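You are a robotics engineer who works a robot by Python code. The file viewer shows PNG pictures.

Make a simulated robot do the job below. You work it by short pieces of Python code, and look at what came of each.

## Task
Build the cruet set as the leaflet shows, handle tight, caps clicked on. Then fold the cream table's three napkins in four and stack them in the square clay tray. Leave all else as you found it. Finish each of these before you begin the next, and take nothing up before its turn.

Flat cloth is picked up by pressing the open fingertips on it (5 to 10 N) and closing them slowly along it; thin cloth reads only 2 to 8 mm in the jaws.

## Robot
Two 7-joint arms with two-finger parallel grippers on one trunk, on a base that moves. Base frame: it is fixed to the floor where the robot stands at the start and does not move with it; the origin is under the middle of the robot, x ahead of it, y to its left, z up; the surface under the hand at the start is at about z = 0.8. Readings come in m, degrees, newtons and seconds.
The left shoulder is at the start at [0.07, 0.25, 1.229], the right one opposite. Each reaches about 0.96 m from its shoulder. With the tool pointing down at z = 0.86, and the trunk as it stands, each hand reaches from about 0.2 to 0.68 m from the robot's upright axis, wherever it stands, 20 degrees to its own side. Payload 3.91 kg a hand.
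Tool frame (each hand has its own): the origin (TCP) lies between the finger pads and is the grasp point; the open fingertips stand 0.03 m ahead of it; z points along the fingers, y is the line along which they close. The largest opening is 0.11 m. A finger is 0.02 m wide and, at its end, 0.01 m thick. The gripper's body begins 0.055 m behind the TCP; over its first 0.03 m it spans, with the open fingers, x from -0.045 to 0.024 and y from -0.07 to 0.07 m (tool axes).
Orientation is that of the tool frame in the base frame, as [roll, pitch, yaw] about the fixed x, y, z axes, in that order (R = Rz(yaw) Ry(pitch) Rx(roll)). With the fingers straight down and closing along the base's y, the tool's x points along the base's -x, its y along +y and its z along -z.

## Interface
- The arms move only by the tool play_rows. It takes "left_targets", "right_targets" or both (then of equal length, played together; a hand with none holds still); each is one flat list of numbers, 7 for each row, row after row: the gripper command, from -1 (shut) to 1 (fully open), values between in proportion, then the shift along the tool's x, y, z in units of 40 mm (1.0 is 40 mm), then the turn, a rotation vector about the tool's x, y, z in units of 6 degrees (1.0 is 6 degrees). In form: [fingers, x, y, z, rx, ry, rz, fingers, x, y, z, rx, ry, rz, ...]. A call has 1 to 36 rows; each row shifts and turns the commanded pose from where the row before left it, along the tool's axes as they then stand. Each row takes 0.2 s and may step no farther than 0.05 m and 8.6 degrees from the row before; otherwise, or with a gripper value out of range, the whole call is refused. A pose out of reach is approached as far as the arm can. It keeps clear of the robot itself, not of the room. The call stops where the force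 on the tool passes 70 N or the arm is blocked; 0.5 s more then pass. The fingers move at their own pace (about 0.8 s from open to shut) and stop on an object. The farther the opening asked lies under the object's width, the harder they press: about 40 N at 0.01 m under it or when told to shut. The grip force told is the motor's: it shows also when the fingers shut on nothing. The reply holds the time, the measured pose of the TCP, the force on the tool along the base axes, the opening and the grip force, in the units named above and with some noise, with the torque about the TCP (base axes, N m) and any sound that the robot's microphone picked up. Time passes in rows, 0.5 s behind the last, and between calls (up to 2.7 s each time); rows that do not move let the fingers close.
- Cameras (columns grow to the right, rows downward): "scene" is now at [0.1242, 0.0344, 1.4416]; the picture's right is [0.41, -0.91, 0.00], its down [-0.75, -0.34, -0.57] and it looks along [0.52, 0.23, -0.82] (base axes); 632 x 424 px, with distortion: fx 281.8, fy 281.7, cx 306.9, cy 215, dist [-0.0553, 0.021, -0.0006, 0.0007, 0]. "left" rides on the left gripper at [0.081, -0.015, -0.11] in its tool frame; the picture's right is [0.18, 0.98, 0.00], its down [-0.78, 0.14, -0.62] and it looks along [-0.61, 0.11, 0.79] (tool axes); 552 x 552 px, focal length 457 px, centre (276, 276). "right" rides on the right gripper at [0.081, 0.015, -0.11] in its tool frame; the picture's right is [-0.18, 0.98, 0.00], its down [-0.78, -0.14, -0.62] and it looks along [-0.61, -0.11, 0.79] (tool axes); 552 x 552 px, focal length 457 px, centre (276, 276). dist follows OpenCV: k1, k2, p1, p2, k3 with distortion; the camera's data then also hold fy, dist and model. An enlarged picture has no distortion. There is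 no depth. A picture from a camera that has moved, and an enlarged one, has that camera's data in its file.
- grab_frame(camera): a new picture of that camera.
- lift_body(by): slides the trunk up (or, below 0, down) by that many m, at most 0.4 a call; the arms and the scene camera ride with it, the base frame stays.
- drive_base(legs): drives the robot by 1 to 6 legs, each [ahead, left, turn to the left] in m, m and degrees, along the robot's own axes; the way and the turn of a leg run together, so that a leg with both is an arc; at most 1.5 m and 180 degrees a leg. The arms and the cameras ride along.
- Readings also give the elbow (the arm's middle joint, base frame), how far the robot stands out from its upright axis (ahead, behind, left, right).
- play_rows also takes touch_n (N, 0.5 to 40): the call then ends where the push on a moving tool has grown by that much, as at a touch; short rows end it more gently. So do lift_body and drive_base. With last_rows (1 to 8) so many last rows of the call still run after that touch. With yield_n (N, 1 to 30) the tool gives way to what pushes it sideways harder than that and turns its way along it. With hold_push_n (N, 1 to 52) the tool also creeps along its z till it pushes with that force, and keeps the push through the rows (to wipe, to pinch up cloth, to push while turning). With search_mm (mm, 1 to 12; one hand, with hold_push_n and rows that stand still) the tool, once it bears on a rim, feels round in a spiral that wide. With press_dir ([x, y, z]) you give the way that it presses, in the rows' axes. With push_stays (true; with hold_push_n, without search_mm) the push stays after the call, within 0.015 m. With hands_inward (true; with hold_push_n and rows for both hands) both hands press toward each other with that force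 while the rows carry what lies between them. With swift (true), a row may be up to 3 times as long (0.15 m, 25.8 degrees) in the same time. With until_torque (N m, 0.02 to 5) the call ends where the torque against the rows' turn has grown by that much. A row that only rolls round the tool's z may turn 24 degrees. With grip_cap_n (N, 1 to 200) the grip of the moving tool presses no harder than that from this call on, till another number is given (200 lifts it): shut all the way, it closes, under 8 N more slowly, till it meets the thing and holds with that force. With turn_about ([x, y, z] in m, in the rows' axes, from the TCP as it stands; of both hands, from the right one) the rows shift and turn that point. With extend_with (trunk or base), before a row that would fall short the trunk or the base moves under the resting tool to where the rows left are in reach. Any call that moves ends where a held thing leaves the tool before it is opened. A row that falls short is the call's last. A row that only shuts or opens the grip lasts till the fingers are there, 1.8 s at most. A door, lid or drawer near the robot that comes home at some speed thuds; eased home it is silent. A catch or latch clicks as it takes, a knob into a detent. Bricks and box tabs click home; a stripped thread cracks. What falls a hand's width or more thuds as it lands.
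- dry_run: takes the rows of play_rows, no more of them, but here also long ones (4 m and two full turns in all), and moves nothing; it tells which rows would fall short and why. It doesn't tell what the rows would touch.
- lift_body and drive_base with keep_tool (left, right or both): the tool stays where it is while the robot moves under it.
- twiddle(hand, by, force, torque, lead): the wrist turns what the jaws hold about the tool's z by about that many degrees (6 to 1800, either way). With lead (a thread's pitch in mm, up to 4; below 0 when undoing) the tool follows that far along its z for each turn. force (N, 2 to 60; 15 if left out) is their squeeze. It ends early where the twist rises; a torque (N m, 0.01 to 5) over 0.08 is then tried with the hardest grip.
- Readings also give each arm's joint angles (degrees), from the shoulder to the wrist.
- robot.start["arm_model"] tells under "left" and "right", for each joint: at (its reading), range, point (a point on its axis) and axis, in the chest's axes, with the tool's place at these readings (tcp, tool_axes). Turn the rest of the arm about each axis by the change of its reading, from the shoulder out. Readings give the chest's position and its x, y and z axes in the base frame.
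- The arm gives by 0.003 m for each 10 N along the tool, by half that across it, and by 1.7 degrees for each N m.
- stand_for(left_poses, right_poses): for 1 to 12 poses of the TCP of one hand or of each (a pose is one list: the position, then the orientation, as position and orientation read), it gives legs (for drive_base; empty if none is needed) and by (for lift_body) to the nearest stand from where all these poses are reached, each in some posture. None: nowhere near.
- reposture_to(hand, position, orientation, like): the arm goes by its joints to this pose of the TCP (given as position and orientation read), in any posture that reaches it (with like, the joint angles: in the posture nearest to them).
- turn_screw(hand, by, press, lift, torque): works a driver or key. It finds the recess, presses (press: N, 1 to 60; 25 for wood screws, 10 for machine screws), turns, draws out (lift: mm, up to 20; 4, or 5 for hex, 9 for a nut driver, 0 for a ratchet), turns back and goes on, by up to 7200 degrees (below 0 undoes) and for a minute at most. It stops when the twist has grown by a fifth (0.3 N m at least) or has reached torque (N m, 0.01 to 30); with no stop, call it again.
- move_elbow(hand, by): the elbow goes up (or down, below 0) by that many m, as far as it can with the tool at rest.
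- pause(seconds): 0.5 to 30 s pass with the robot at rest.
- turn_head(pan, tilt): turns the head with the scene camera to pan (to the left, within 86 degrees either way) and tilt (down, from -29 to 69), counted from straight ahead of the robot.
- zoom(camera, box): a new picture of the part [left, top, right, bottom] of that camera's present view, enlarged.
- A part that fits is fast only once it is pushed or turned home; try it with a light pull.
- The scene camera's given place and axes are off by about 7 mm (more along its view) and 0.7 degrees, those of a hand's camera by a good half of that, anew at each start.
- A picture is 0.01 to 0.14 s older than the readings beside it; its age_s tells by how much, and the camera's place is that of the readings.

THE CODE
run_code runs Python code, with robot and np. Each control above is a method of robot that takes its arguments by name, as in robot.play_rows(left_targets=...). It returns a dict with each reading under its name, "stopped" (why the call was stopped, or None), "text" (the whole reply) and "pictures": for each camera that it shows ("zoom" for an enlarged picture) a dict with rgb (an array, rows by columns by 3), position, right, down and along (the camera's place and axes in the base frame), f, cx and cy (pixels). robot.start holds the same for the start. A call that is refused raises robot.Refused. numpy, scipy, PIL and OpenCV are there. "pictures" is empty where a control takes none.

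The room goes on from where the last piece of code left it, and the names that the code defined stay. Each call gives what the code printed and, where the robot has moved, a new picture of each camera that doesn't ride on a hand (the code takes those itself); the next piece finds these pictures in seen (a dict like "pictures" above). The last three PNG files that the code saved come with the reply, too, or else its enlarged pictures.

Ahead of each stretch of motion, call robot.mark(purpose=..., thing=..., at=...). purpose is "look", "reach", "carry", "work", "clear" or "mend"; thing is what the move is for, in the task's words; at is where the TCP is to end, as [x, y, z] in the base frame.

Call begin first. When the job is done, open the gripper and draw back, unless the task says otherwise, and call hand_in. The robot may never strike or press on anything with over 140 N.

Request:
begin()

```text
The code runs in /workdir/runs/start0.
t: 0.0
left_position: [0.3697, 0.5342, 1.1218]
left_orientation: [-179.9, 0.2, -179.8]
left_wrist_force: [0.0, 0.0, 0.0]
left_ft_torque: [0.0, 0.0, 0.0]
left_finger_gap: 0.1099
left_gripper_force: 0.1
left_joint angles: [25.3, 117.2, -29.6, 120.7, 110.4, -76.2, 15.8]
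left_elbow: [0.0111, 0.6099, 1.393]
right_position: [0.5847, 0.0942, 1.0366]
right_orientation: [179.7, -0.3, -179.8]
right_wrist_force: [0.0, 0.0, 0.0]
right_ft_torque: [0.0, 0.0, 0.0]
right_finger_gap: 0.1099
right_gripper_force: 0.0
right_joint angles: [78.1, 3.0, -73.9, 80.3, -104.5, 102.5, -106.2]
right_elbow: [0.463, -0.2521, 1.1521]
trunk travel left (down, up): [-0.664, 0.276]
robot x, y, heading: [0.0006, 0.003, -0.0]
stands out: [0.63, 0.29, 0.69, 0.32]
chest position: [0.0039, 0.0026, 1.2287]
chest axes: [[1.0, 0.0, -0.0031], [0.0, 1.0, -0.0021], [0.0031, 0.0021, 1.0]]
head pan, tilt: [24.2, 55.3]
at 0 s; pictures: scene
```

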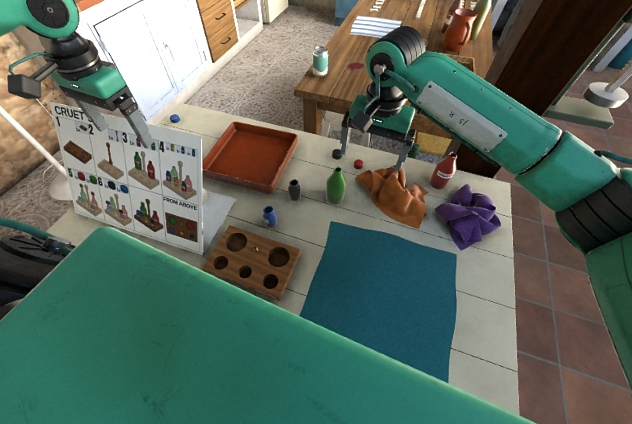

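```python
import numpy as np, cv2
from PIL import Image
print(robot.start.keys())
for k,v in robot.start.items():
    if k not in('pictures','text'): print(k, v)
def save(p,name):
    Image.fromarray(p['rgb'] if isinstance(p,dict) else p).save(name)
r=robot.zoom(camera='scene',box=[40,90,220,260]); print(r['text']); save(r['pictures']['zoom'],'z1.png')
print({k:v for k,v in r['pictures']['zoom'].items() if k!='rgb'})
r=robot.grab_frame(camera='left'); save(r['pictures']['left'],'l.png')
r=robot.grab_frame(camera='right'); save(r['pictures']['right'],'r.png')
```

```text
dict_keys(['stopped', 'text', 't', 'left_position', 'left_orientation', 'left_wrist_force', 'left_ft_torque', 'left_finger_gap', 'left_gripper_force', 'left_joint angles', 'left_elbow', 'right_position', 'right_orientation', 'right_wrist_force', 'right_ft_torque', 'right_finger_gap', 'right_gripper_force', 'right_joint angles', 'right_elbow', 'trunk travel left (down, up)', 'robot x, y, heading', 'stands out', 'chest position', 'chest axes', 'head pan, tilt', 'pictures', 'arm_model'])
stopped None
t 0.0
left_position [0.3697, 0.5342, 1.1218]
left_orientation [-179.9, 0.2, -179.8]
left_wrist_force [0.0, 0.0, 0.0]
left_ft_torque [0.0, 0.0, 0.0]
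left_finger_gap 0.1099
left_gripper_force 0.1
left_joint angles [25.3, 117.2, -29.6, 120.7, 110.4, -76.2, 15.8]
left_elbow [0.0111, 0.6099, 1.393]
right_position [0.5847, 0.0942, 1.0366]
right_orientation [179.7, -0.3, -179.8]
right_wrist_force [0.0, 0.0, 0.0]
right_ft_torque [0.0, 0.0, 0.0]
right_finger_gap 0.1099
right_gripper_force 0.0
right_joint angles [78.1, 3.0, -73.9, 80.3, -104.5, 102.5, -106.2]
right_elbow [0.463, -0.2521, 1.1521]
trunk travel left (down, up) [-0.664, 0.276]
robot x, y, heading [0.0006, 0.003, -0.0]
stands out [0.63, 0.29, 0.69, 0.32]
chest position [0.0039, 0.0026, 1.2287]
chest axes [[1.0, 0.0, -0.0031], [0.0, 1.0, -0.0021], [0.0031, 0.0021, 1.0]]
head pan, tilt [24.2, 55.3]
arm_model {'left': {'at': [25.31, 117.16, -29.56, 120.69, 110.44, -76.18, 15.82], 'range': [[-66.0, 170.0], [-23.0, 147.0], [-147.0, 147.0], [2.0, 144.0], [-164.0, 164.0], [-115.0, 115.0], [-172.0, 172.0]], 'point': [[0.0662, 0.1718, 0.0009], [0.0662, 0.2474, 0.0011], [0.0426, 0.3541, 0.0507], [0.0071, 0.6075, 0.1662], [0.1247, 0.5943, 0.1459], [0.3607, 0.5289, 0.0881], [0.3613, 0.529, 0.0331]], 'axis': [[0.0, -1.0, -0.0021], [0.9027, -0.0009, 0.4302], [0.1964, -0.8889, -0.4139], [-0.1124, 0.3989, -0.9101], [-0.9379, 0.26, 0.2298], [-0.2684, -0.9633, -0.0053], [-0.0104, -0.0026, 0.9999]], 'slides': [False, False, False, False, False, False, False], 'tcp': [0.3627, 0.5294, -0.1019], 'tool_axes': [[-0.9999, -0.0043, -0.0104], [-0.0043, 1.0, 0.0026], [0.0104, 0.0026, -0.9999]]}, 'right': {'at': [78.11, 2.98, -73.92, 80.28, -104.45, 102.49, -106.21], 'range': [[-66.0, 170.0], [-23.0, 147.0], [-147.0, 147.0], [2.0, 144.0], [-164.0, 164.0], [-115.0, 115.0], [-172.0, 172.0]], 'point': [[0.0662, -0.177, 0.0002], [0.0662, -0.2526, 0.0], [0.1835, -0.2588, -0.0243], [0.4594, -0.254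, -0.0759], [0.5102, -0.1474, -0.0541], [0.5778, 0.0883, 0.0025], [0.5779, 0.0888, -0.0525]], 'axis': [[0.0, -1.0, -0.0021], [-0.203, 0.0021, -0.9792], [0.9778, -0.0515, -0.2029], [0.181, -0.2786, 0.9432], [0.2687, 0.9366, 0.2251], [-0.9613, 0.2755, 0.0012], [0.0013, 0.009, -1.0]], 'slides': [False, False, False, False, False, False, False], 'tcp': [0.578, 0.09, -0.1875], 'tool_axes': [[-1.0, -0.0037, -0.0013], [-0.0038, 1.0, 0.009], [0.0013, 0.009, -1.0]]}}
2.39 times; it has an f, cx and cy of its own
{'position': array([0.1242, 0.0344, 1.4416]), 'right': array([ 4.099e-01, -9.122e-01,  6.000e-04]), 'down': array([-0.7514, -0.338 , -0.5667]), 'along': array([ 0.5171,  0.2318, -0.8239]), 'f': 672.6, 'cx': 751.4, 'cy': 309.4, 'age_s': 0.036}
at 0 s; pictures: z1.png, l.png, r.png
```

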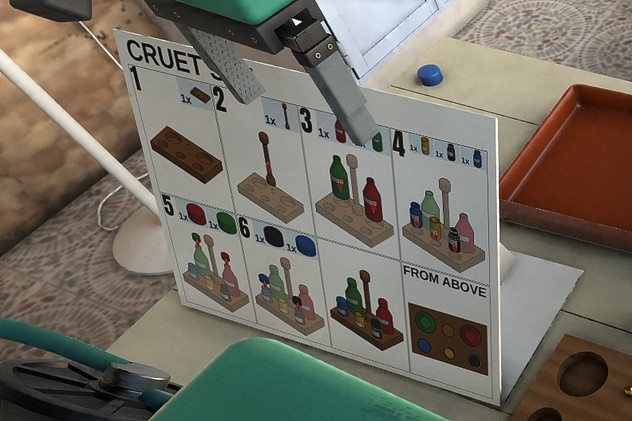

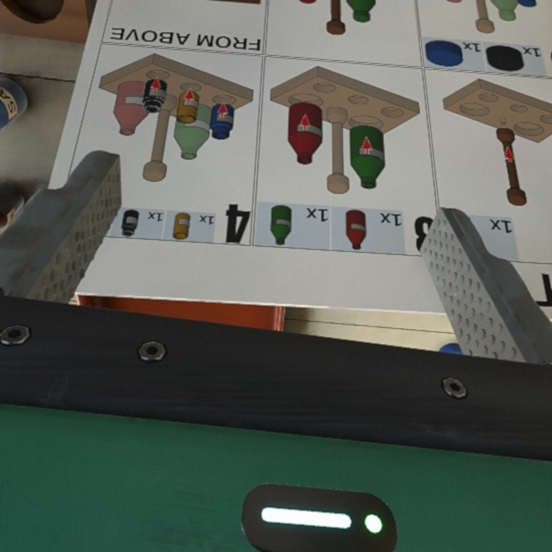

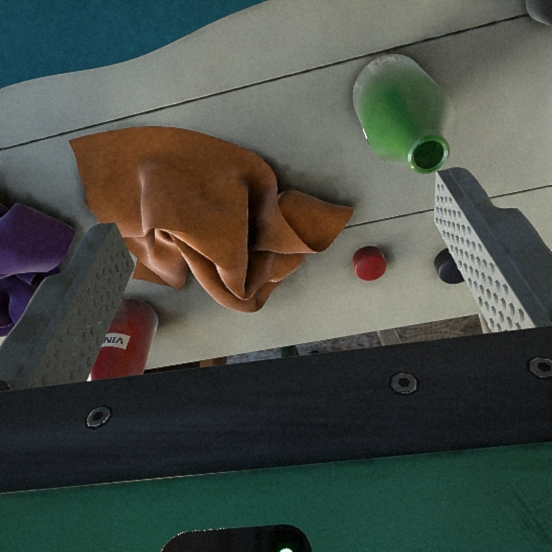

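```python
def zoom(cam,box,name):
    r=robot.zoom(camera=cam,box=box); p=r['pictures']['zoom']; save(p,name); return p
zA=zoom('scene',[50,105,140,185],'z1.png')
zB=zoom('scene',[115,120,215,200],'z2.png')
zC=zoom('scene',[120,175,215,255],'z3.png')
```

```text
at 0 s; pictures: z1.png, z2.png, z3.png
```

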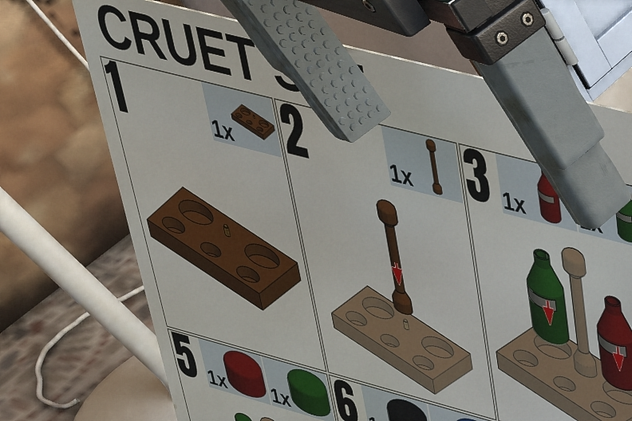

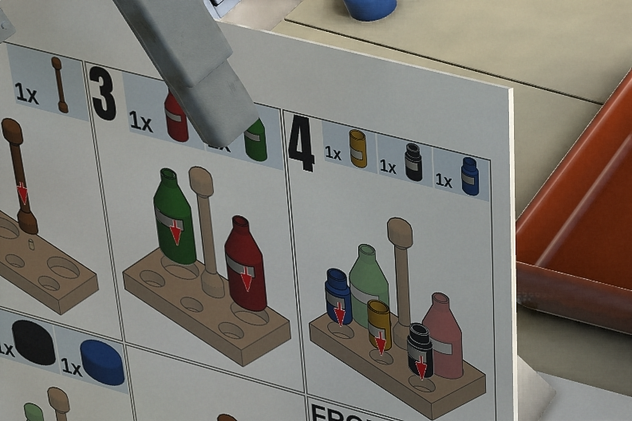

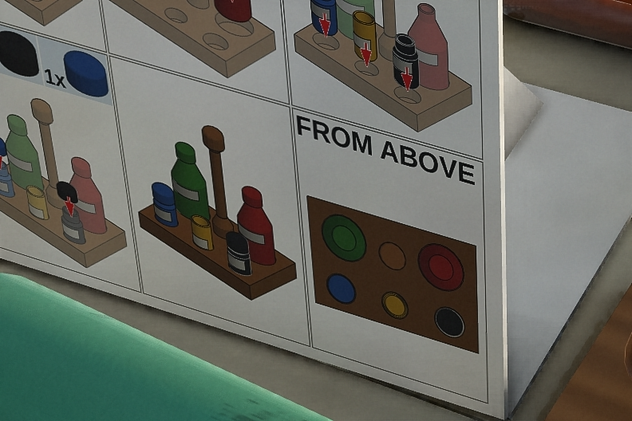

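```python
zD=zoom('scene',[190,190,320,310],'z1.png')
zE=zoom('scene',[255,130,385,235],'z2.png')
zF=zoom('scene',[345,120,520,260],'z3.png')
```

```text
at 0 s; pictures: z1.png, z2.png, z3.png
```

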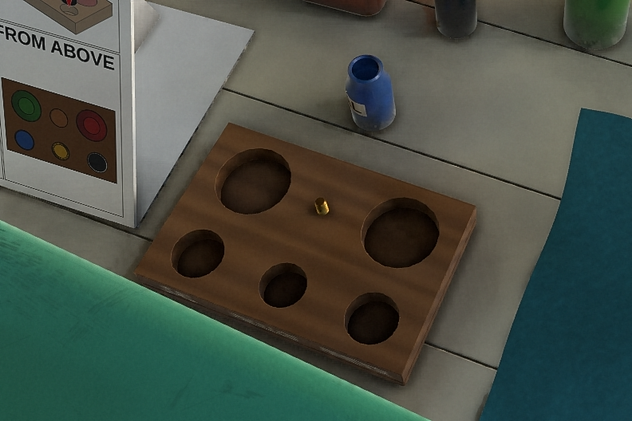

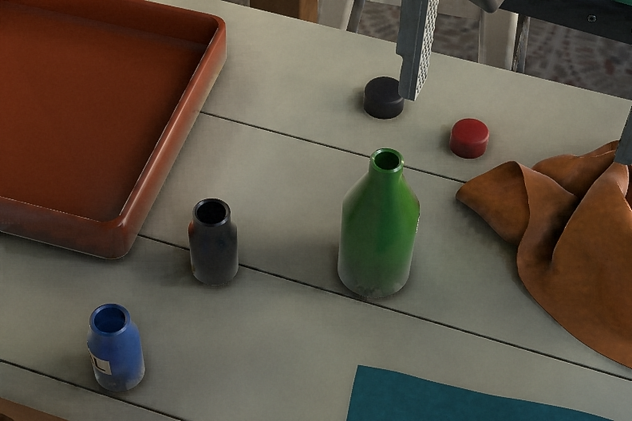

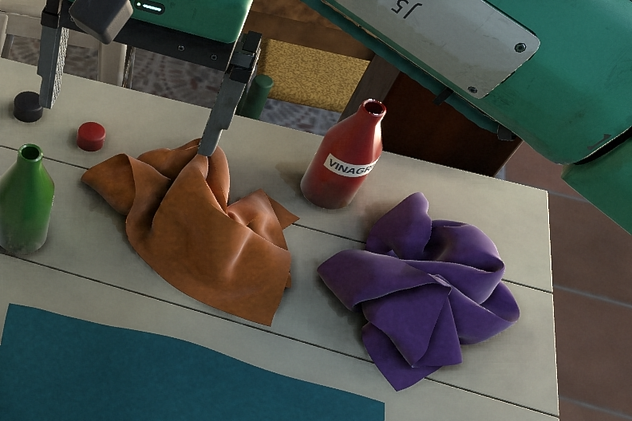

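```python
zG=zoom('scene',[140,85,320,205],'z1.png')
zH=zoom('scene',[0,150,220,300],'z2.png')
zI=zoom('scene',[280,0,520,160],'z3.png')
```

```text
at 0 s; pictures: z1.png, z2.png, z3.png
```

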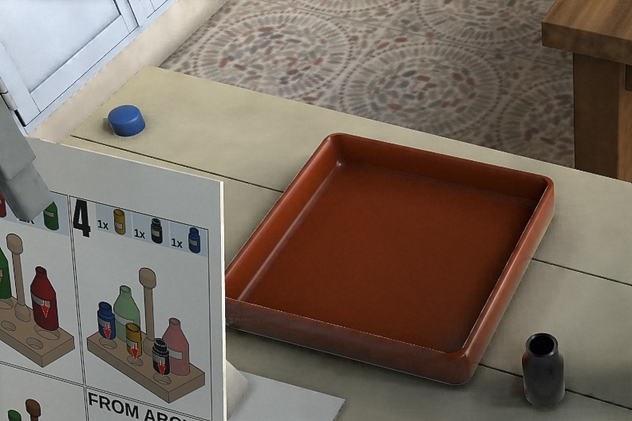

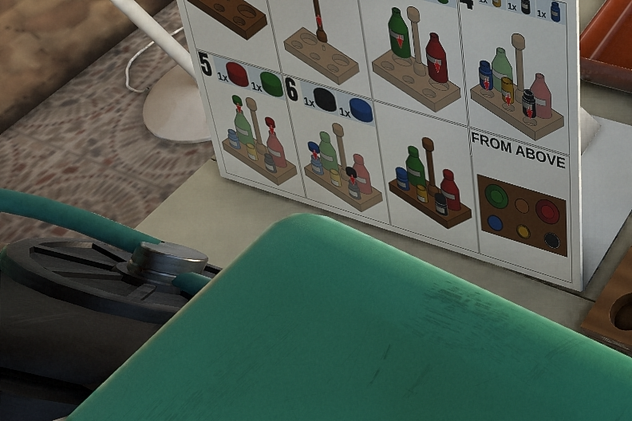

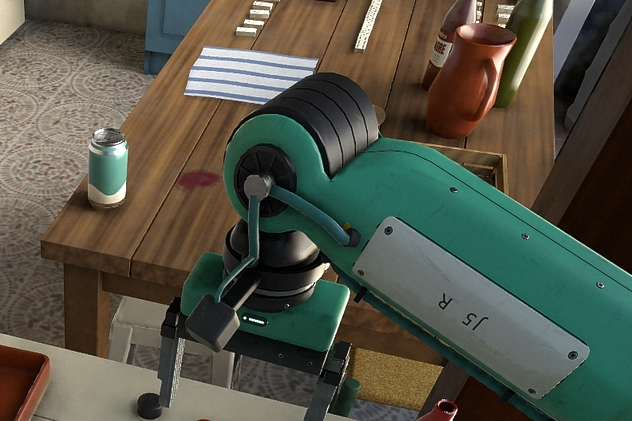

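```python
from scipy.spatial.transform import Rotation as Rot
np.set_printoptions(precision=4,suppress=True,linewidth=160)
S0=robot.start['pictures']['scene']; print({k:v for k,v in S0.items() if k!='rgb'})
L0=robot.grab_frame(camera='left')['pictures']['left']; R0=robot.grab_frame(camera='right')['pictures']['right']
print({k:v for k,v in R0.items() if k!='rgb'})
def ray(p,u,v):
    f=p['f']; fy=p.get('fy',f)
    if 'dist' in p and p['dist'] is not None:
        K=np.array([[f,0,p['cx']],[0,fy,p['cy']],[0,0,1.]])
        x,y=cv2.undistortPointsIter(np.array([[[u,v]]],float),K,np.array(p['dist'],float),None,None,(3,50,1e-9))[0,0]
    else: x=(u-p['cx'])/f; y=(v-p['cy'])/fy
    d=x*np.array(p['right'])+y*np.array(p['down'])+np.array(p['along'])
    return np.array(p['position'],float), d/np.linalg.norm(d)
def onz(p,u,v,z):
    o,d=ray(p,u,v); return o+d*(z-o[2])/d[2]
def proj(p,X):
    X=np.atleast_2d(X)-np.array(p['position'])
    c=np.stack([X@np.array(p['right']),X@np.array(p['down']),X@np.array(p['along'])],1)
    f=p['f']; fy=p.get('fy',f)
    x=c[:,0]/c[:,2]; y=c[:,1]/c[:,2]
    if 'dist' in p and p['dist'] is not None:
        k1,k2,p1,p2,k3=p['dist']; r2=x*x+y*y; g=1+k1*r2+k2*r2**2+k3*r2**3
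        x,y=x*g+2*p1*x*y+p2*(r2+2*x*x), y*g+p1*(r2+2*y*y)+2*p2*x*y
    return np.stack([x*f+p['cx'],y*fy+p['cy']],1).squeeze()
def tri(*obs):
    A=np.zeros((3,3)); b=np.zeros(3); rs=[]
    for p,u,v in obs:
        o,d=ray(p,u,v); M=np.eye(3)-np.outer(d,d); A+=M; b+=M@o; rs.append((o,M))
    X=np.linalg.solve(A,b); return X,[round(float(np.linalg.norm(M@(X-o))),4) for o,M in rs]
print('green top',tri((zE,386,158),(R0,429,154)))
print('red cap',tri((zE,469,131),(R0,370,266)))
print('orange corner',tri((zF,271,325),(R0,69,141)))
print('orange corner2',tri((zF,81,177),(R0,353,208)))
for n,(u,v) in dict(tabFL=(183,104),tabFR=(510,184),tabNR=(518,400),teal1=(331,222),teal2=(457,254),teal3=(448,382),teal4=(301,316),chest=(105,228),chest2=(300,320),leafR=(203,255),leafL=(75,212),tabL=(50,228),bluecap=(175,119)).items():
    print(n,onz(S0,u,v,0.8))
```

```text
{'position': array([0.1242, 0.0344, 1.4416]), 'right': array([ 0.4099, -0.9122,  0.0006]), 'down': array([-0.7514, -0.338 , -0.5667]), 'along': array([ 0.5171,  0.2318, -0.8239]), 'f': 281.8, 'cx': 306.9, 'cy': 215.0, 'fy': 281.7, 'dist': array([-0.0553,  0.021 , -0.0006,  0.0007,  0.    ]), 'model': 'radial', 'age_s': 0.036}
{'position': array([0.5051, 0.1082, 1.148 ]), 'right': array([0.175 , 0.9845, 0.0042]), 'down': array([ 0.7793, -0.1411,  0.6105]), 'along': array([ 0.6017, -0.1036, -0.792 ]), 'f': 456.6, 'cx': 276.0, 'cy': 276.0, 'age_s': 0.033}
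green top (array([0.6129, 0.1696, 0.92  ]), [0.0017, 0.0017])
red cap (array([0.7596, 0.1476, 0.8188]), [0.0024, 0.0024])
orange corner (array([ 0.6125, -0.0782,  0.7956]), [0.0027, 0.0027])
orange corner2 (array([0.7039, 0.1379, 0.8084]), [0.0024, 0.0024])
tabFL [0.8063 0.8679 0.8   ]
tabFR [ 0.8873 -0.3058  0.8   ]
tabNR [ 0.2956 -0.34    0.8   ]
teal1 [0.5327 0.1457 0.8   ]
teal2 [ 0.5737 -0.1848  0.8   ]
teal3 [ 0.2723 -0.2088  0.8   ]
teal4 [0.272  0.1149 0.8   ]
chest [0.2598 0.7023 0.8   ]
chest2 [0.2632 0.1132 0.8   ]
leafR [0.3062 0.4049 0.8   ]
leafL [0.263 0.826 0.8  ]
tabL [0.1948 0.8455 0.8   ]
bluecap [0.7191 0.835  0.8   ]
at 0 s; pictures: none, as the robot has not moved
```

```python
for n,(u,v) in dict(leafTR=(202,136),leafTL=(50,103),leafTM=(130,120),footFR=(236,198),trayFL=(233,122),trayFR=(298,134),trayNR=(270,192),trayNL=(203,170)).items():
    print(n,onz(S0,u,v,0.8))
print(tri((zB,511,88),(L0,45,296)))
print(tri((zB,282,110),(L0,253,250)),tri((zC,291,107),(L0,264,56)))
zl=zoom('left',[0,0,552,400],'z1.png')
def ortho(p,x0,x1,y0,y1,z=0.8,res=0.001,grid=0.05):
    # top view: up = +x, left = +y
    xs=np.arange(x1,x0,-res); ys=np.arange(y1,y0,-res)
    X,Y=np.meshgrid(xs,ys,indexing='ij')
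    P=np.stack([X.ravel(),Y.ravel(),np.full(X.size,z)],1)
    uv=proj(p,P).astype(np.float32)
    bad=((P-np.array(p['position']))@np.array(p['along']))<0.02
    uv[bad]=-10
    im=cv2.remap(np.ascontiguousarray(p['rgb']),uv[:,0].reshape(X.shape),uv[:,1].reshape(X.shape),cv2.INTER_CUBIC)
    if grid:
        ov=im.copy()
        for x in np.arange(np.ceil(x0/grid)*grid,x1,grid):
            r=int(round((x1-x)/res)); cv2.line(ov,(0,r),(im.shape[1],r),(255,255,0),1)
        for y in np.arange(np.ceil(y0/grid)*grid,y1,grid):
            c=int(round((y1-y)/res)); cv2.line(ov,(c,0),(c,im.shape[0]),(255,255,0),1)
        im=cv2.addWeighted(im,0.75,ov,0.25,0)
        for x in np.arange(np.ceil(x0/grid)*grid,x1,grid):
            r=int(round((x1-x)/res)); cv2.putText(im,'%.2f'%x,(2,r-2),0,0.35,(255,255,255),1)
        for y in np.arange(np.ceil(y0/grid)*grid,y1,grid):
            c=int(round((y1-y)/res)); cv2.putText(im,'%.2f'%y,(c+2,10),0,0.35,(255,255,255),1)
    return im
save(ortho(S0,0.1,1.0,-0.45,1.0,res=0.0013,grid=0.1),'z2.png')
```

```text
leafTR [0.681  0.6836 0.8   ]
leafTL [0.6002 1.374  0.8   ]
leafTM [0.6474 0.9892 0.8   ]
footFR [0.4971 0.4266 0.8   ]
trayFL [0.7896 0.6262 0.8   ]
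trayFR [0.8248 0.3826 0.8   ]
trayNR [0.5572 0.3471 0.8   ]
trayNL [0.5493 0.5822 0.8   ]
(array([0.4612, 0.429 , 1.0529]), [0.0006, 0.0006])
(array([0.4284, 0.531 , 1.0312]), [0.0008, 0.0008]) (array([0.3599, 0.5221, 0.9188]), [0.0023, 0.0023])
at 0 s; pictures: z1.png, z2.png
```

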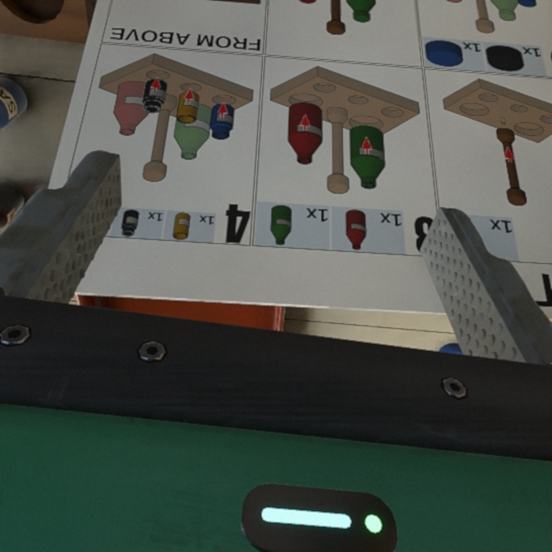

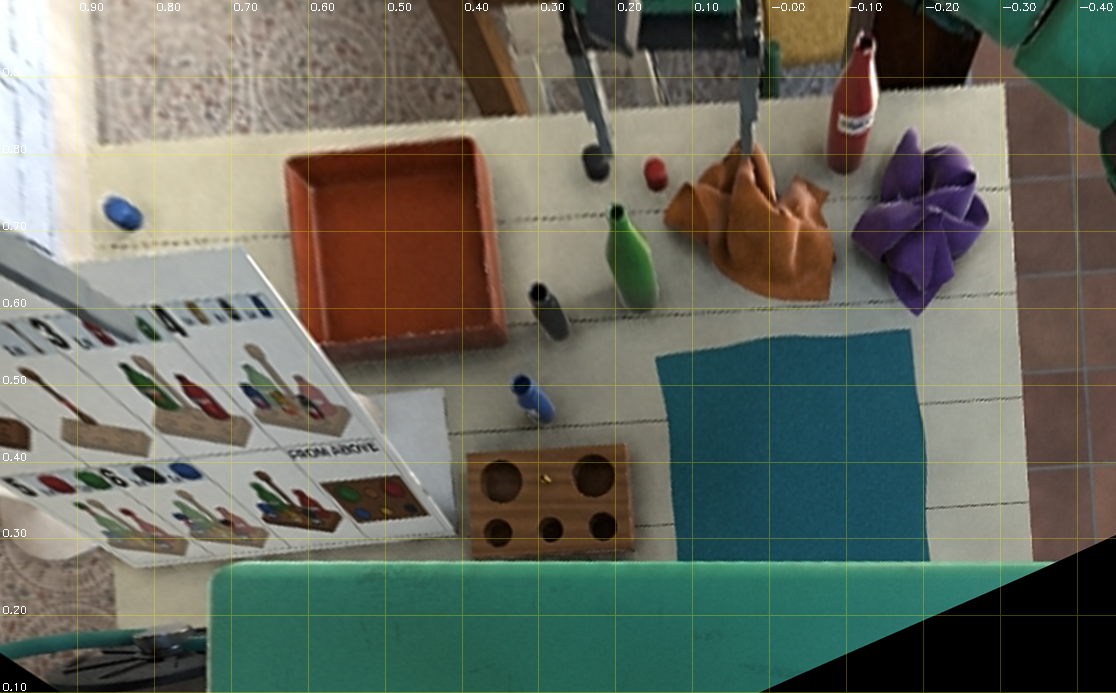

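```python
robot.mark(purpose='look',thing='cruet set parts',at=[0.37,0.534,1.122])
r=robot.turn_head(pan=5,tilt=69); print(r['text'])
S1=robot.grab_frame(camera='scene')['pictures']['scene']; print({k:v for k,v in S1.items() if k!='rgb'})
save(ortho(S1,0.1,1.0,-0.45,1.0,res=0.0013,grid=0.1),'z2.png')
```

```text
t: 1.2
left_position: [0.3692, 0.5345, 1.1216]
left_orientation: [-179.9, 0.2, -179.7]
left_wrist_force: [0.1, 0.0, 0.2]
left_ft_torque: [-0.01, 0.03, 0.0]
left_finger_gap: 0.1099
left_gripper_force: 0.0
left_joint angles: [25.4, 117.2, -29.7, 120.7, 110.5, -76.2, 15.7]
left_elbow: [0.0111, 0.61, 1.3941]
right_position: [0.5847, 0.0942, 1.0366]
right_orientation: [179.8, -0.3, -179.8]
right_wrist_force: [-0.1, 0.1, 0.2]
right_ft_torque: [-0.02, -0.02, 0.0]
right_finger_gap: 0.1099
right_gripper_force: 0.2
right_joint angles: [78.1, 2.9, -73.9, 80.2, -104.4, 102.5, -106.2]
right_elbow: [0.4629, -0.2511, 1.1521]
trunk travel left (down, up): [-0.664, 0.276]
robot x, y, heading: [0.0006, 0.003, -0.0]
stands out: [0.63, 0.29, 0.69, 0.32]
chest position: [0.0039, 0.0026, 1.2287]
chest axes: [[1.0, 0.0, -0.0031], [0.0, 1.0, -0.0021], [0.0031, 0.0021, 1.0]]
head pan, tilt: [4.9, 68.7]
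{'position': array([0.1131, 0.0081, 1.4257]), 'right': array([ 0.0861, -0.9963,  0.0018]), 'down': array([-0.9297, -0.081 , -0.3594]), 'along': array([ 0.3582,  0.0293, -0.9332]), 'f': 281.8, 'cx': 306.9, 'cy': 215.0, 'fy': 281.7, 'dist': array([-0.0553,  0.021 , -0.0006,  0.0007,  0.    ]), 'model': 'radial', 'age_s': 0.028}
at 1 s; pictures: scene, z2.png
```

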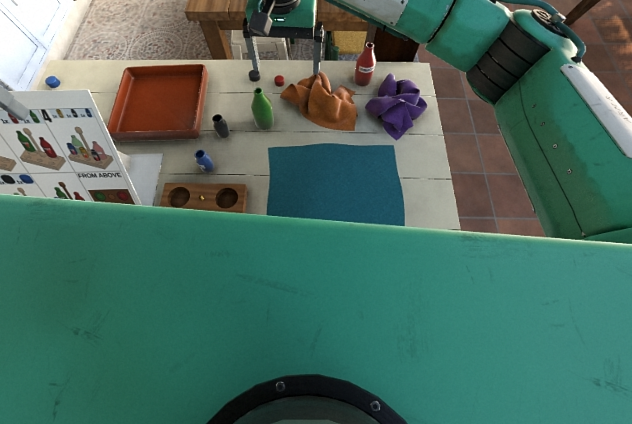

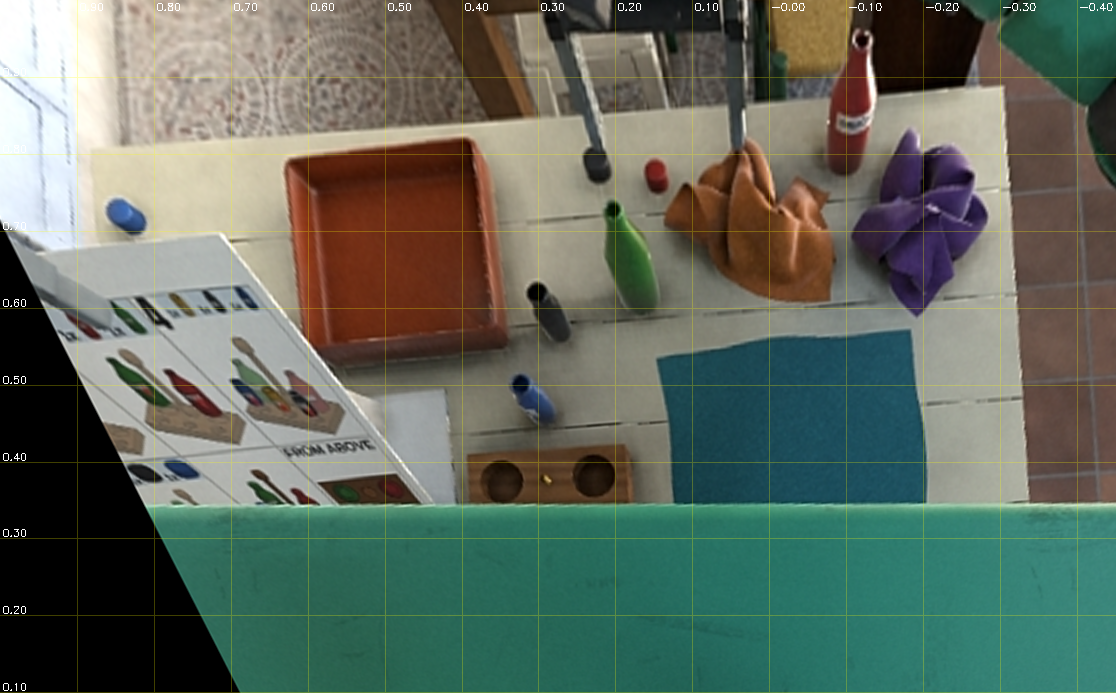

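```python
r=robot.turn_head(pan=12,tilt=48)
S2=robot.grab_frame(camera='scene')['pictures']['scene']; print({k:v for k,v in S2.items() if k!='rgb'})
save(ortho(S2,0.1,1.0,-0.45,1.0,res=0.0013,grid=0.1),'z2.png')
```

```text
{'position': array([0.1368, 0.0206, 1.4517]), 'right': array([ 0.2087, -0.978 ,  0.0014]), 'down': array([-0.7297, -0.1567, -0.6656]), 'along': array([ 0.6512,  0.1379, -0.7463]), 'f': 281.8, 'cx': 306.9, 'cy': 215.0, 'fy': 281.7, 'dist': array([-0.0553,  0.021 , -0.0006,  0.0007,  0.    ]), 'model': 'radial', 'age_s': 0.04}
at 2 s; pictures: scene, z2.png
```

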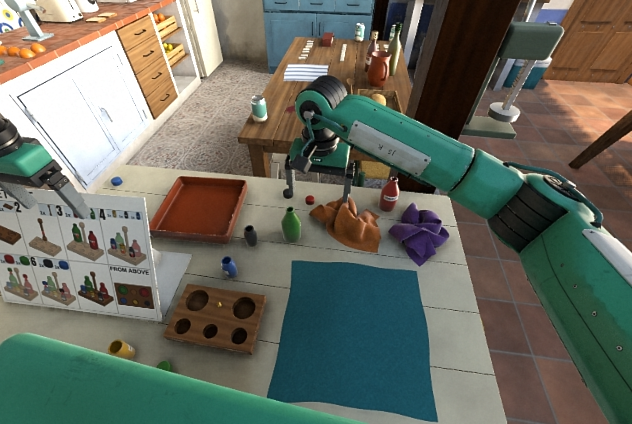

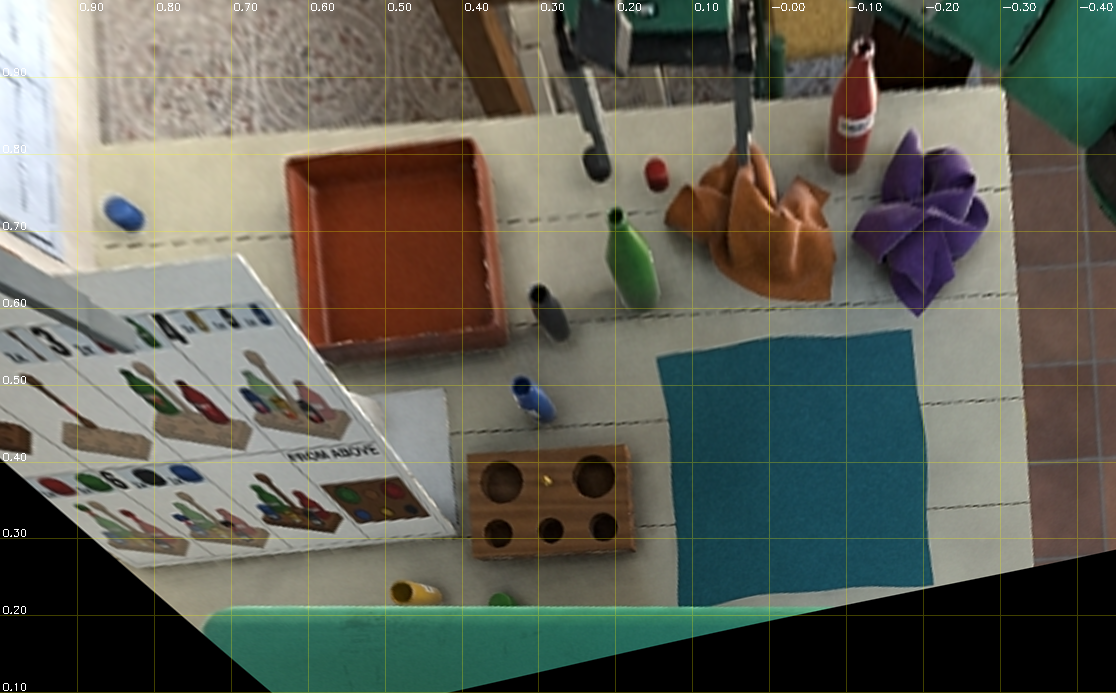

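```python
z1=zoom('scene',[0,290,200,424],'z1.png')
z2=zoom('scene',[150,250,290,370],'z2.png')
z3=zoom('scene',[0,180,190,330],'z3.png')
```

```text
at 2 s; pictures: z1.png, z2.png, z3.png
```

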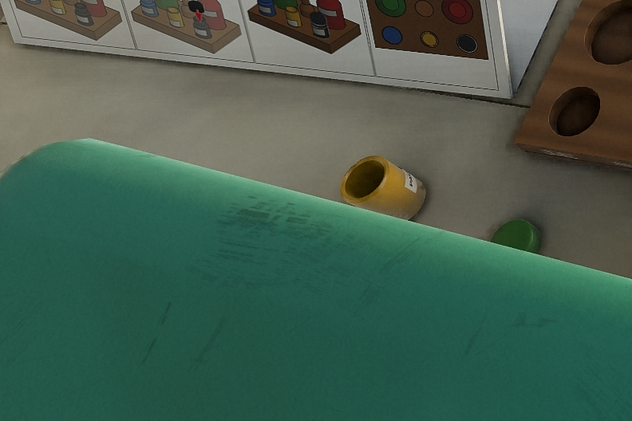

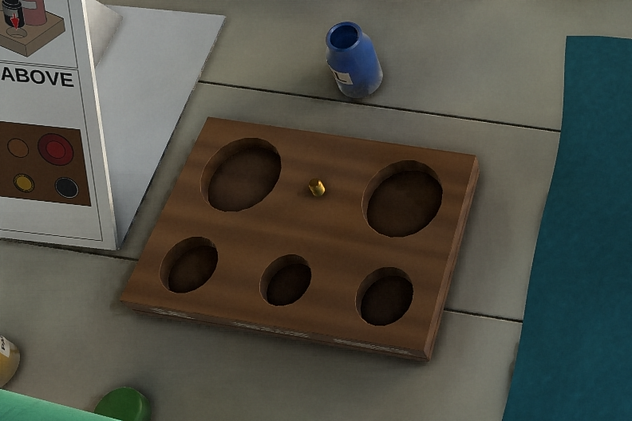

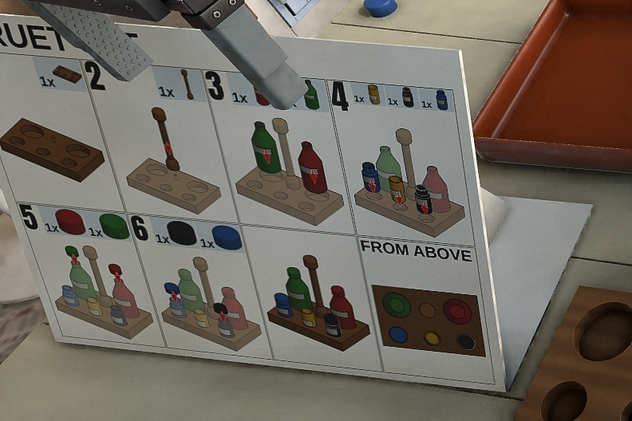

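```python
ST={}
def upd(r):
    for k,v in r.items():
        if k not in('pictures','text'): ST[k]=v
    return r
upd(r)
def pose(h):
    return np.array(ST[h+'_position'],float), Rot.from_euler('xyz',ST[h+'_orientation'],degrees=True)
def down(yaw=0,lean=0,side=0):
    # fingers down; yaw about z (0: closing along y, camera on the robot's side); lean>0 tips the fingers away from the camera side (forward)
    return Rot.from_euler('z',yaw,degrees=True)*Rot.from_euler('x',side,degrees=True)*Rot.from_euler('y',-lean,degrees=True)*Rot.from_matrix(np.diag([-1,1,-1.]))
def eul(R): return [float(a) for a in R.as_euler('xyz',degrees=True)]
def P6(p,R): return [float(a) for a in p]+eul(R)
def g(gap): return float(np.clip(gap/0.055-1,-1,1))
def rows_from(p,R,poses):
    out=[]
    for (q,Q,gr) in poses:
        d=R.inv().apply(np.array(q)-p)/0.04; w=np.degrees((R.inv()*Q).as_rotvec())/6
        out+= [float(gr)]+[float(a) for a in d]+[float(a) for a in w]
        p,R=np.array(q,float),Q
    return out
def dry(h,poses):
    p,R=pose(h)
    r=robot.dry_run(**{h+'_targets':rows_from(p,R,poses)}); return r['text']
for n,h,p in [('redb','right',[0.80,-0.10,0.90]),('redcap','right',[0.76,0.148,0.83]),('blackcap','right',[0.775,0.22,0.83]),('blackcapL','left',[0.775,0.22,0.83]),('bluecap','left',[0.715,0.83,0.83]),('stud','right',[0.37,0.28,1.0]),('gcap','left',[0.215,0.345,0.83])]:
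    for lean in (0,20):
        print(n,lean,robot.stand_for(**{h+'_poses':[P6(p,down(0,lean))]})['text'])
print(dry('right',[([0.80,-0.10,1.0],down(),1),([0.80,-0.10,0.9],down(),1)]))
print(dry('right',[([0.76,0.148,1.0],down(),1),([0.76,0.148,0.83],down(),1)]))
```

```text
redb 0 legs: [[0.15, 0.075, 0.0]]
by: 0.0
redb 20 legs: [[0.075, 0.075, 0.0]]
by: 0.0
redcap 0 legs: [[0.15, 0.15, 0.0]]
by: -0.1
redcap 20 legs: [[0.15, 0.075, 0.0]]
by: 0.0
blackcap 0 legs: [[0.15, 0.15, 0.0], [0.0, 0.0, 15.0]]
by: 0.0
blackcap 20 legs: [[0.15, 0.15, 0.0]]
by: -0.1
blackcapL 0 legs: [[0.075, 0.0, 0.0], [0.0, 0.0, -15.0]]
by: 0.0
blackcapL 20 legs: [[0.075, 0.0, 0.0]]
by: 0.0
bluecap 0 legs: [[0.15, 0.3, 0.0]]
by: 0.0
bluecap 20 legs: [[0.15, 0.225, 0.0]]
by: 0.0
stud 0 legs: []
by: 0.0
stud 20 legs: [[-0.075, 0.0, 0.0]]
by: 0.0
gcap 0 legs: []
by: 0.1
gcap 20 legs: []
by: 0.1
every row is in reach
right hand would fall short: row 1, 2 (row 1: joint 2 at its end (1 is at the shoulder); short by 0.027 m and 0.0 degrees; no clear posture reaches the last pose from here; it does with the base 0.1 m ahead and 0.0 to the left and the trunk moved by -0.15; with extend_with the robot looks for a place from which the rows are in reach)
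at 2 s; pictures: scene
```

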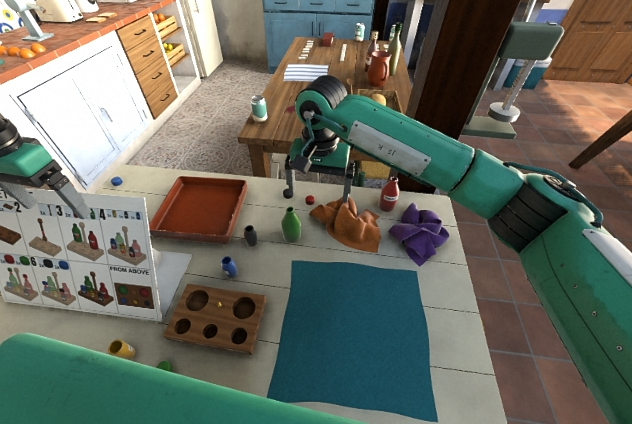

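```python
robot.mark(purpose='look',thing='handle',at=[0.37,0.534,1.32])
r=upd(robot.lift_body(by=0.2)); print(r['text'])
def grab(c,name=None):
    p=robot.grab_frame(camera=c)['pictures'][c]
    if name: save(p,name)
    return p
S3=grab('scene'); L3=grab('left','l.png'); R3=grab('right','r.png')
z3=zoom('scene',[60,190,230,310],'z3.png')
```

```text
t: 5.5
left_position: [0.3703, 0.535, 1.3211]
left_orientation: [-179.8, 0.2, -179.8]
left_wrist_force: [0.3, 0.2, 0.1]
left_ft_torque: [-0.03, 0.05, -0.01]
left_finger_gap: 0.1099
left_gripper_force: 0.1
left_joint angles: [25.2, 117.3, -29.6, 120.6, 110.6, -76.1, 15.6]
left_elbow: [0.0111, 0.6101, 1.5938]
right_position: [0.5855, 0.0948, 1.236]
right_orientation: [179.8, -0.4, -179.8]
right_wrist_force: [-0.2, -0.3, -0.2]
right_ft_torque: [0.04, -0.03, 0.0]
right_finger_gap: 0.1099
right_gripper_force: 0.0
right_joint angles: [78.2, 3.0, -74.1, 80.2, -104.3, 102.5, -106.2]
right_elbow: [0.4629, -0.252, 1.3521]
trunk travel left (down, up): [-0.864, 0.076]
robot x, y, heading: [0.0006, 0.003, -0.0]
stands out: [0.64, 0.29, 0.69, 0.32]
chest position: [0.0047, 0.0032, 1.4278]
chest axes: [[1.0, 0.0, -0.0034], [0.0, 1.0, -0.0023], [0.0034, 0.0023, 1.0]]
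head pan, tilt: [12.1, 48.1]
at 5 s; pictures: scene, l.png, r.png, z3.png
```

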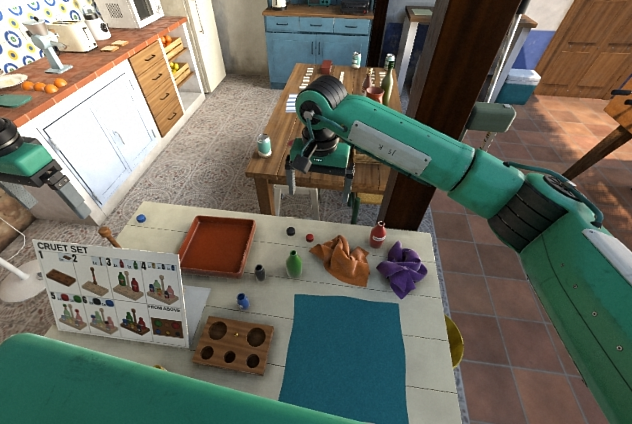

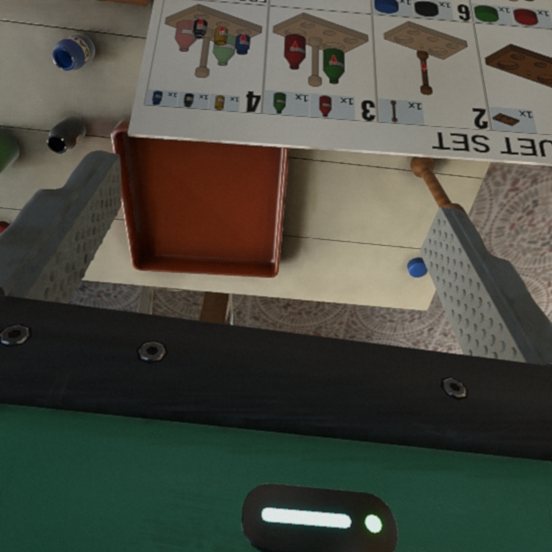

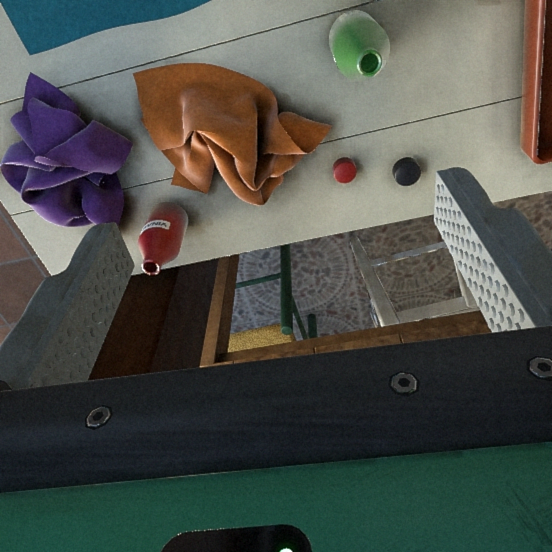

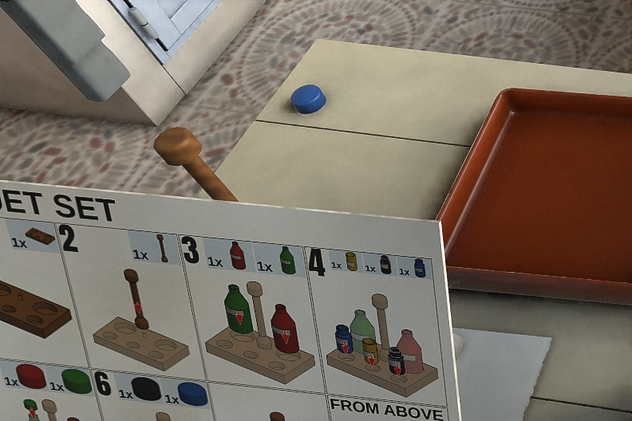

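```python
h1=zoom('scene',[85,215,145,255],'z1.png')
h2=zoom('left',[385,135,485,235],'z2.png')
b1=zoom('scene',[185,305,290,380],'z3.png')
```

```text
at 5 s; pictures: z1.png, z2.png, z3.png
```

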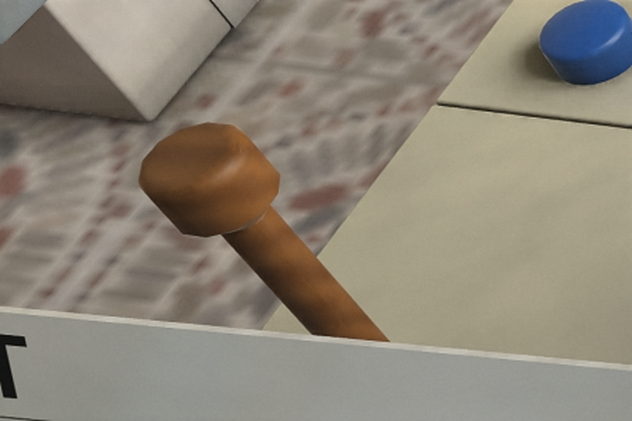

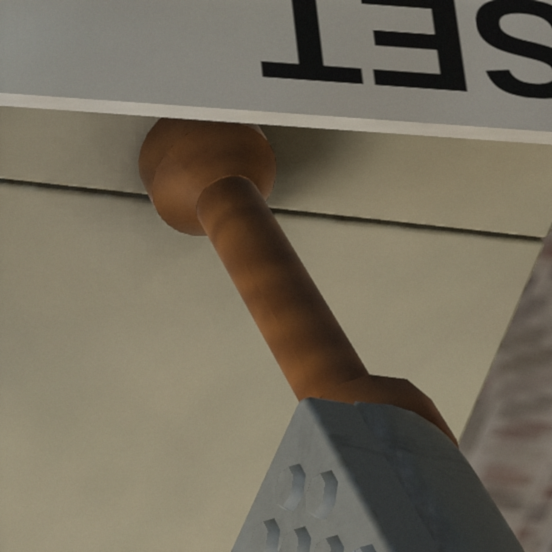

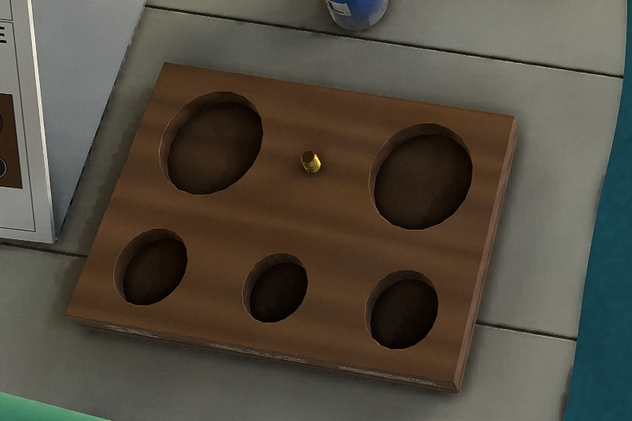

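```python
print('knob',tri((h1,209,179),(h2,378,455)))
print('foot',onz(h2,207,167,0.808))
o,d=ray(h1,209,179); print(np.linalg.norm(tri((h1,209,179),(h2,378,455))[0]-o)*125/h1['f'],h1['f'],h2['f'])
print('footdia',136/h2['f']*np.linalg.norm(onz(h2,207,167,0.808)-h2['position']),'shaft',68/h2['f']*0.72)
for n,a,b,c in [('FL',(229,123),(208,117),(165,63)),('FR',(477,206),(478,155),(516,116)),('NR',(404,381),(428,355),(456,387)),('NL',(138,274),(120,299),(68,316)),('stud',(320,201),(315,183),(309,156))]:
    print(n,tri((zD,*a),(z2,*b),(b1,*c)))
print('tableline',tri((zD,229,90),(z2,205,84),(b1,149,8)))
print('redcap',tri((R3,344,172),(R0,370,266)),'blackcap',tri((R3,406,173),(zE,384,91)))
print('greentop',tri((R3,370,63),(R0,429,154)),tri((R3,370,63),(zE,386,158)))
print('redtop',tri((R3,151,268),(zF,374,107)))
print('blacktop',tri((L3,57,144),(zE,211,210)),'bluetop',tri((L3,63,59),(zE,110,319)))
print('bluecap',tri((L3,418,268),(h1,584,30),(zG,125,115)))

AM=robot.start['arm_model']
def fk(h,q):
    m=AM[h]; pts=np.array(m['point'],float); axs=np.array(m['axis'],float); axs/=np.linalg.norm(axs,axis=1)[:,None]
    R=np.eye(3); t=np.zeros(3); P=[];A=[]
    dq=np.radians(np.array(q)-np.array(m['at']))
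    for i in range(7):
        P.append(R@pts[i]+t); A.append(R@axs[i])
        Ri=Rot.from_rotvec(axs[i]*dq[i]).as_matrix()
        t=t+R@(pts[i]-Ri@pts[i]); R=R@Ri
    return np.array(P),np.array(A),R@np.array(m['tcp'])+t,R@np.array(m['tool_axes']).T
def chest():
    return np.array(ST['chest position']),np.array(ST['chest axes']).T
P,A,t,R=fk('left',ST['left_joint angles']); c,C=chest(); print(c+C@t,ST['left_position']); print(P@C.T+c)
```

```text
knob (array([0.5427, 0.789 , 0.9361]), [0.0041, 0.0041])
foot [0.5288 0.7779 0.808 ]
0.05038368060084176 2789.8 2520.6
footdia 0.03856375568975976 shaft 0.019423946679362057
FL (array([0.3962, 0.3747, 0.831 ]), [0.0006, 0.0, 0.0006])
FR (array([0.41  , 0.1782, 0.8285]), [0.001, 0.0004, 0.0006])
NR (array([0.2821, 0.1713, 0.8161]), [0.0005, 0.0004, 0.0002])
NL (array([0.2684, 0.3639, 0.8351]), [0.0013, 0.0011, 0.0002])
stud (array([0.3628, 0.2755, 0.8417]), [0.0011, 0.0007, 0.0009])
tableline (array([0.4373, 0.4126, 0.7946]), [0.0012, 0.001, 0.0012])
redcap (array([0.7644, 0.151 , 0.8119]), [0.0001, 0.0001]) blackcap (array([0.7774, 0.2244, 0.8163]), [0.0026, 0.0026])
greentop (array([0.6169, 0.1742, 0.9115]), [0.0006, 0.0006]) (array([0.6157, 0.1714, 0.9163]), [0.0026, 0.0026])
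redtop (array([ 0.8011, -0.0963,  0.9099]), [0.0026, 0.0026])
blacktop (array([0.5731, 0.2772, 0.8557]), [0.0033, 0.0033]) bluetop (array([0.4641, 0.296 , 0.8564]), [0.0024, 0.0024])
bluecap (array([0.7238, 0.8461, 0.7966]), [0.0078, 0.0033, 0.0051])
[0.3668 0.533  1.3235] [0.3703, 0.535, 1.3211]
[[0.0709 0.175  1.4281]
 [0.0709 0.2506 1.4281]
 [0.0475 0.3573 1.4778]
 [0.0123 0.6107 1.5935]
 [0.1298 0.5978 1.5726]
 [0.3657 0.533  1.5135]
 [0.366  0.533  1.4585]]
at 5 s; pictures: none, as the robot has not moved
```

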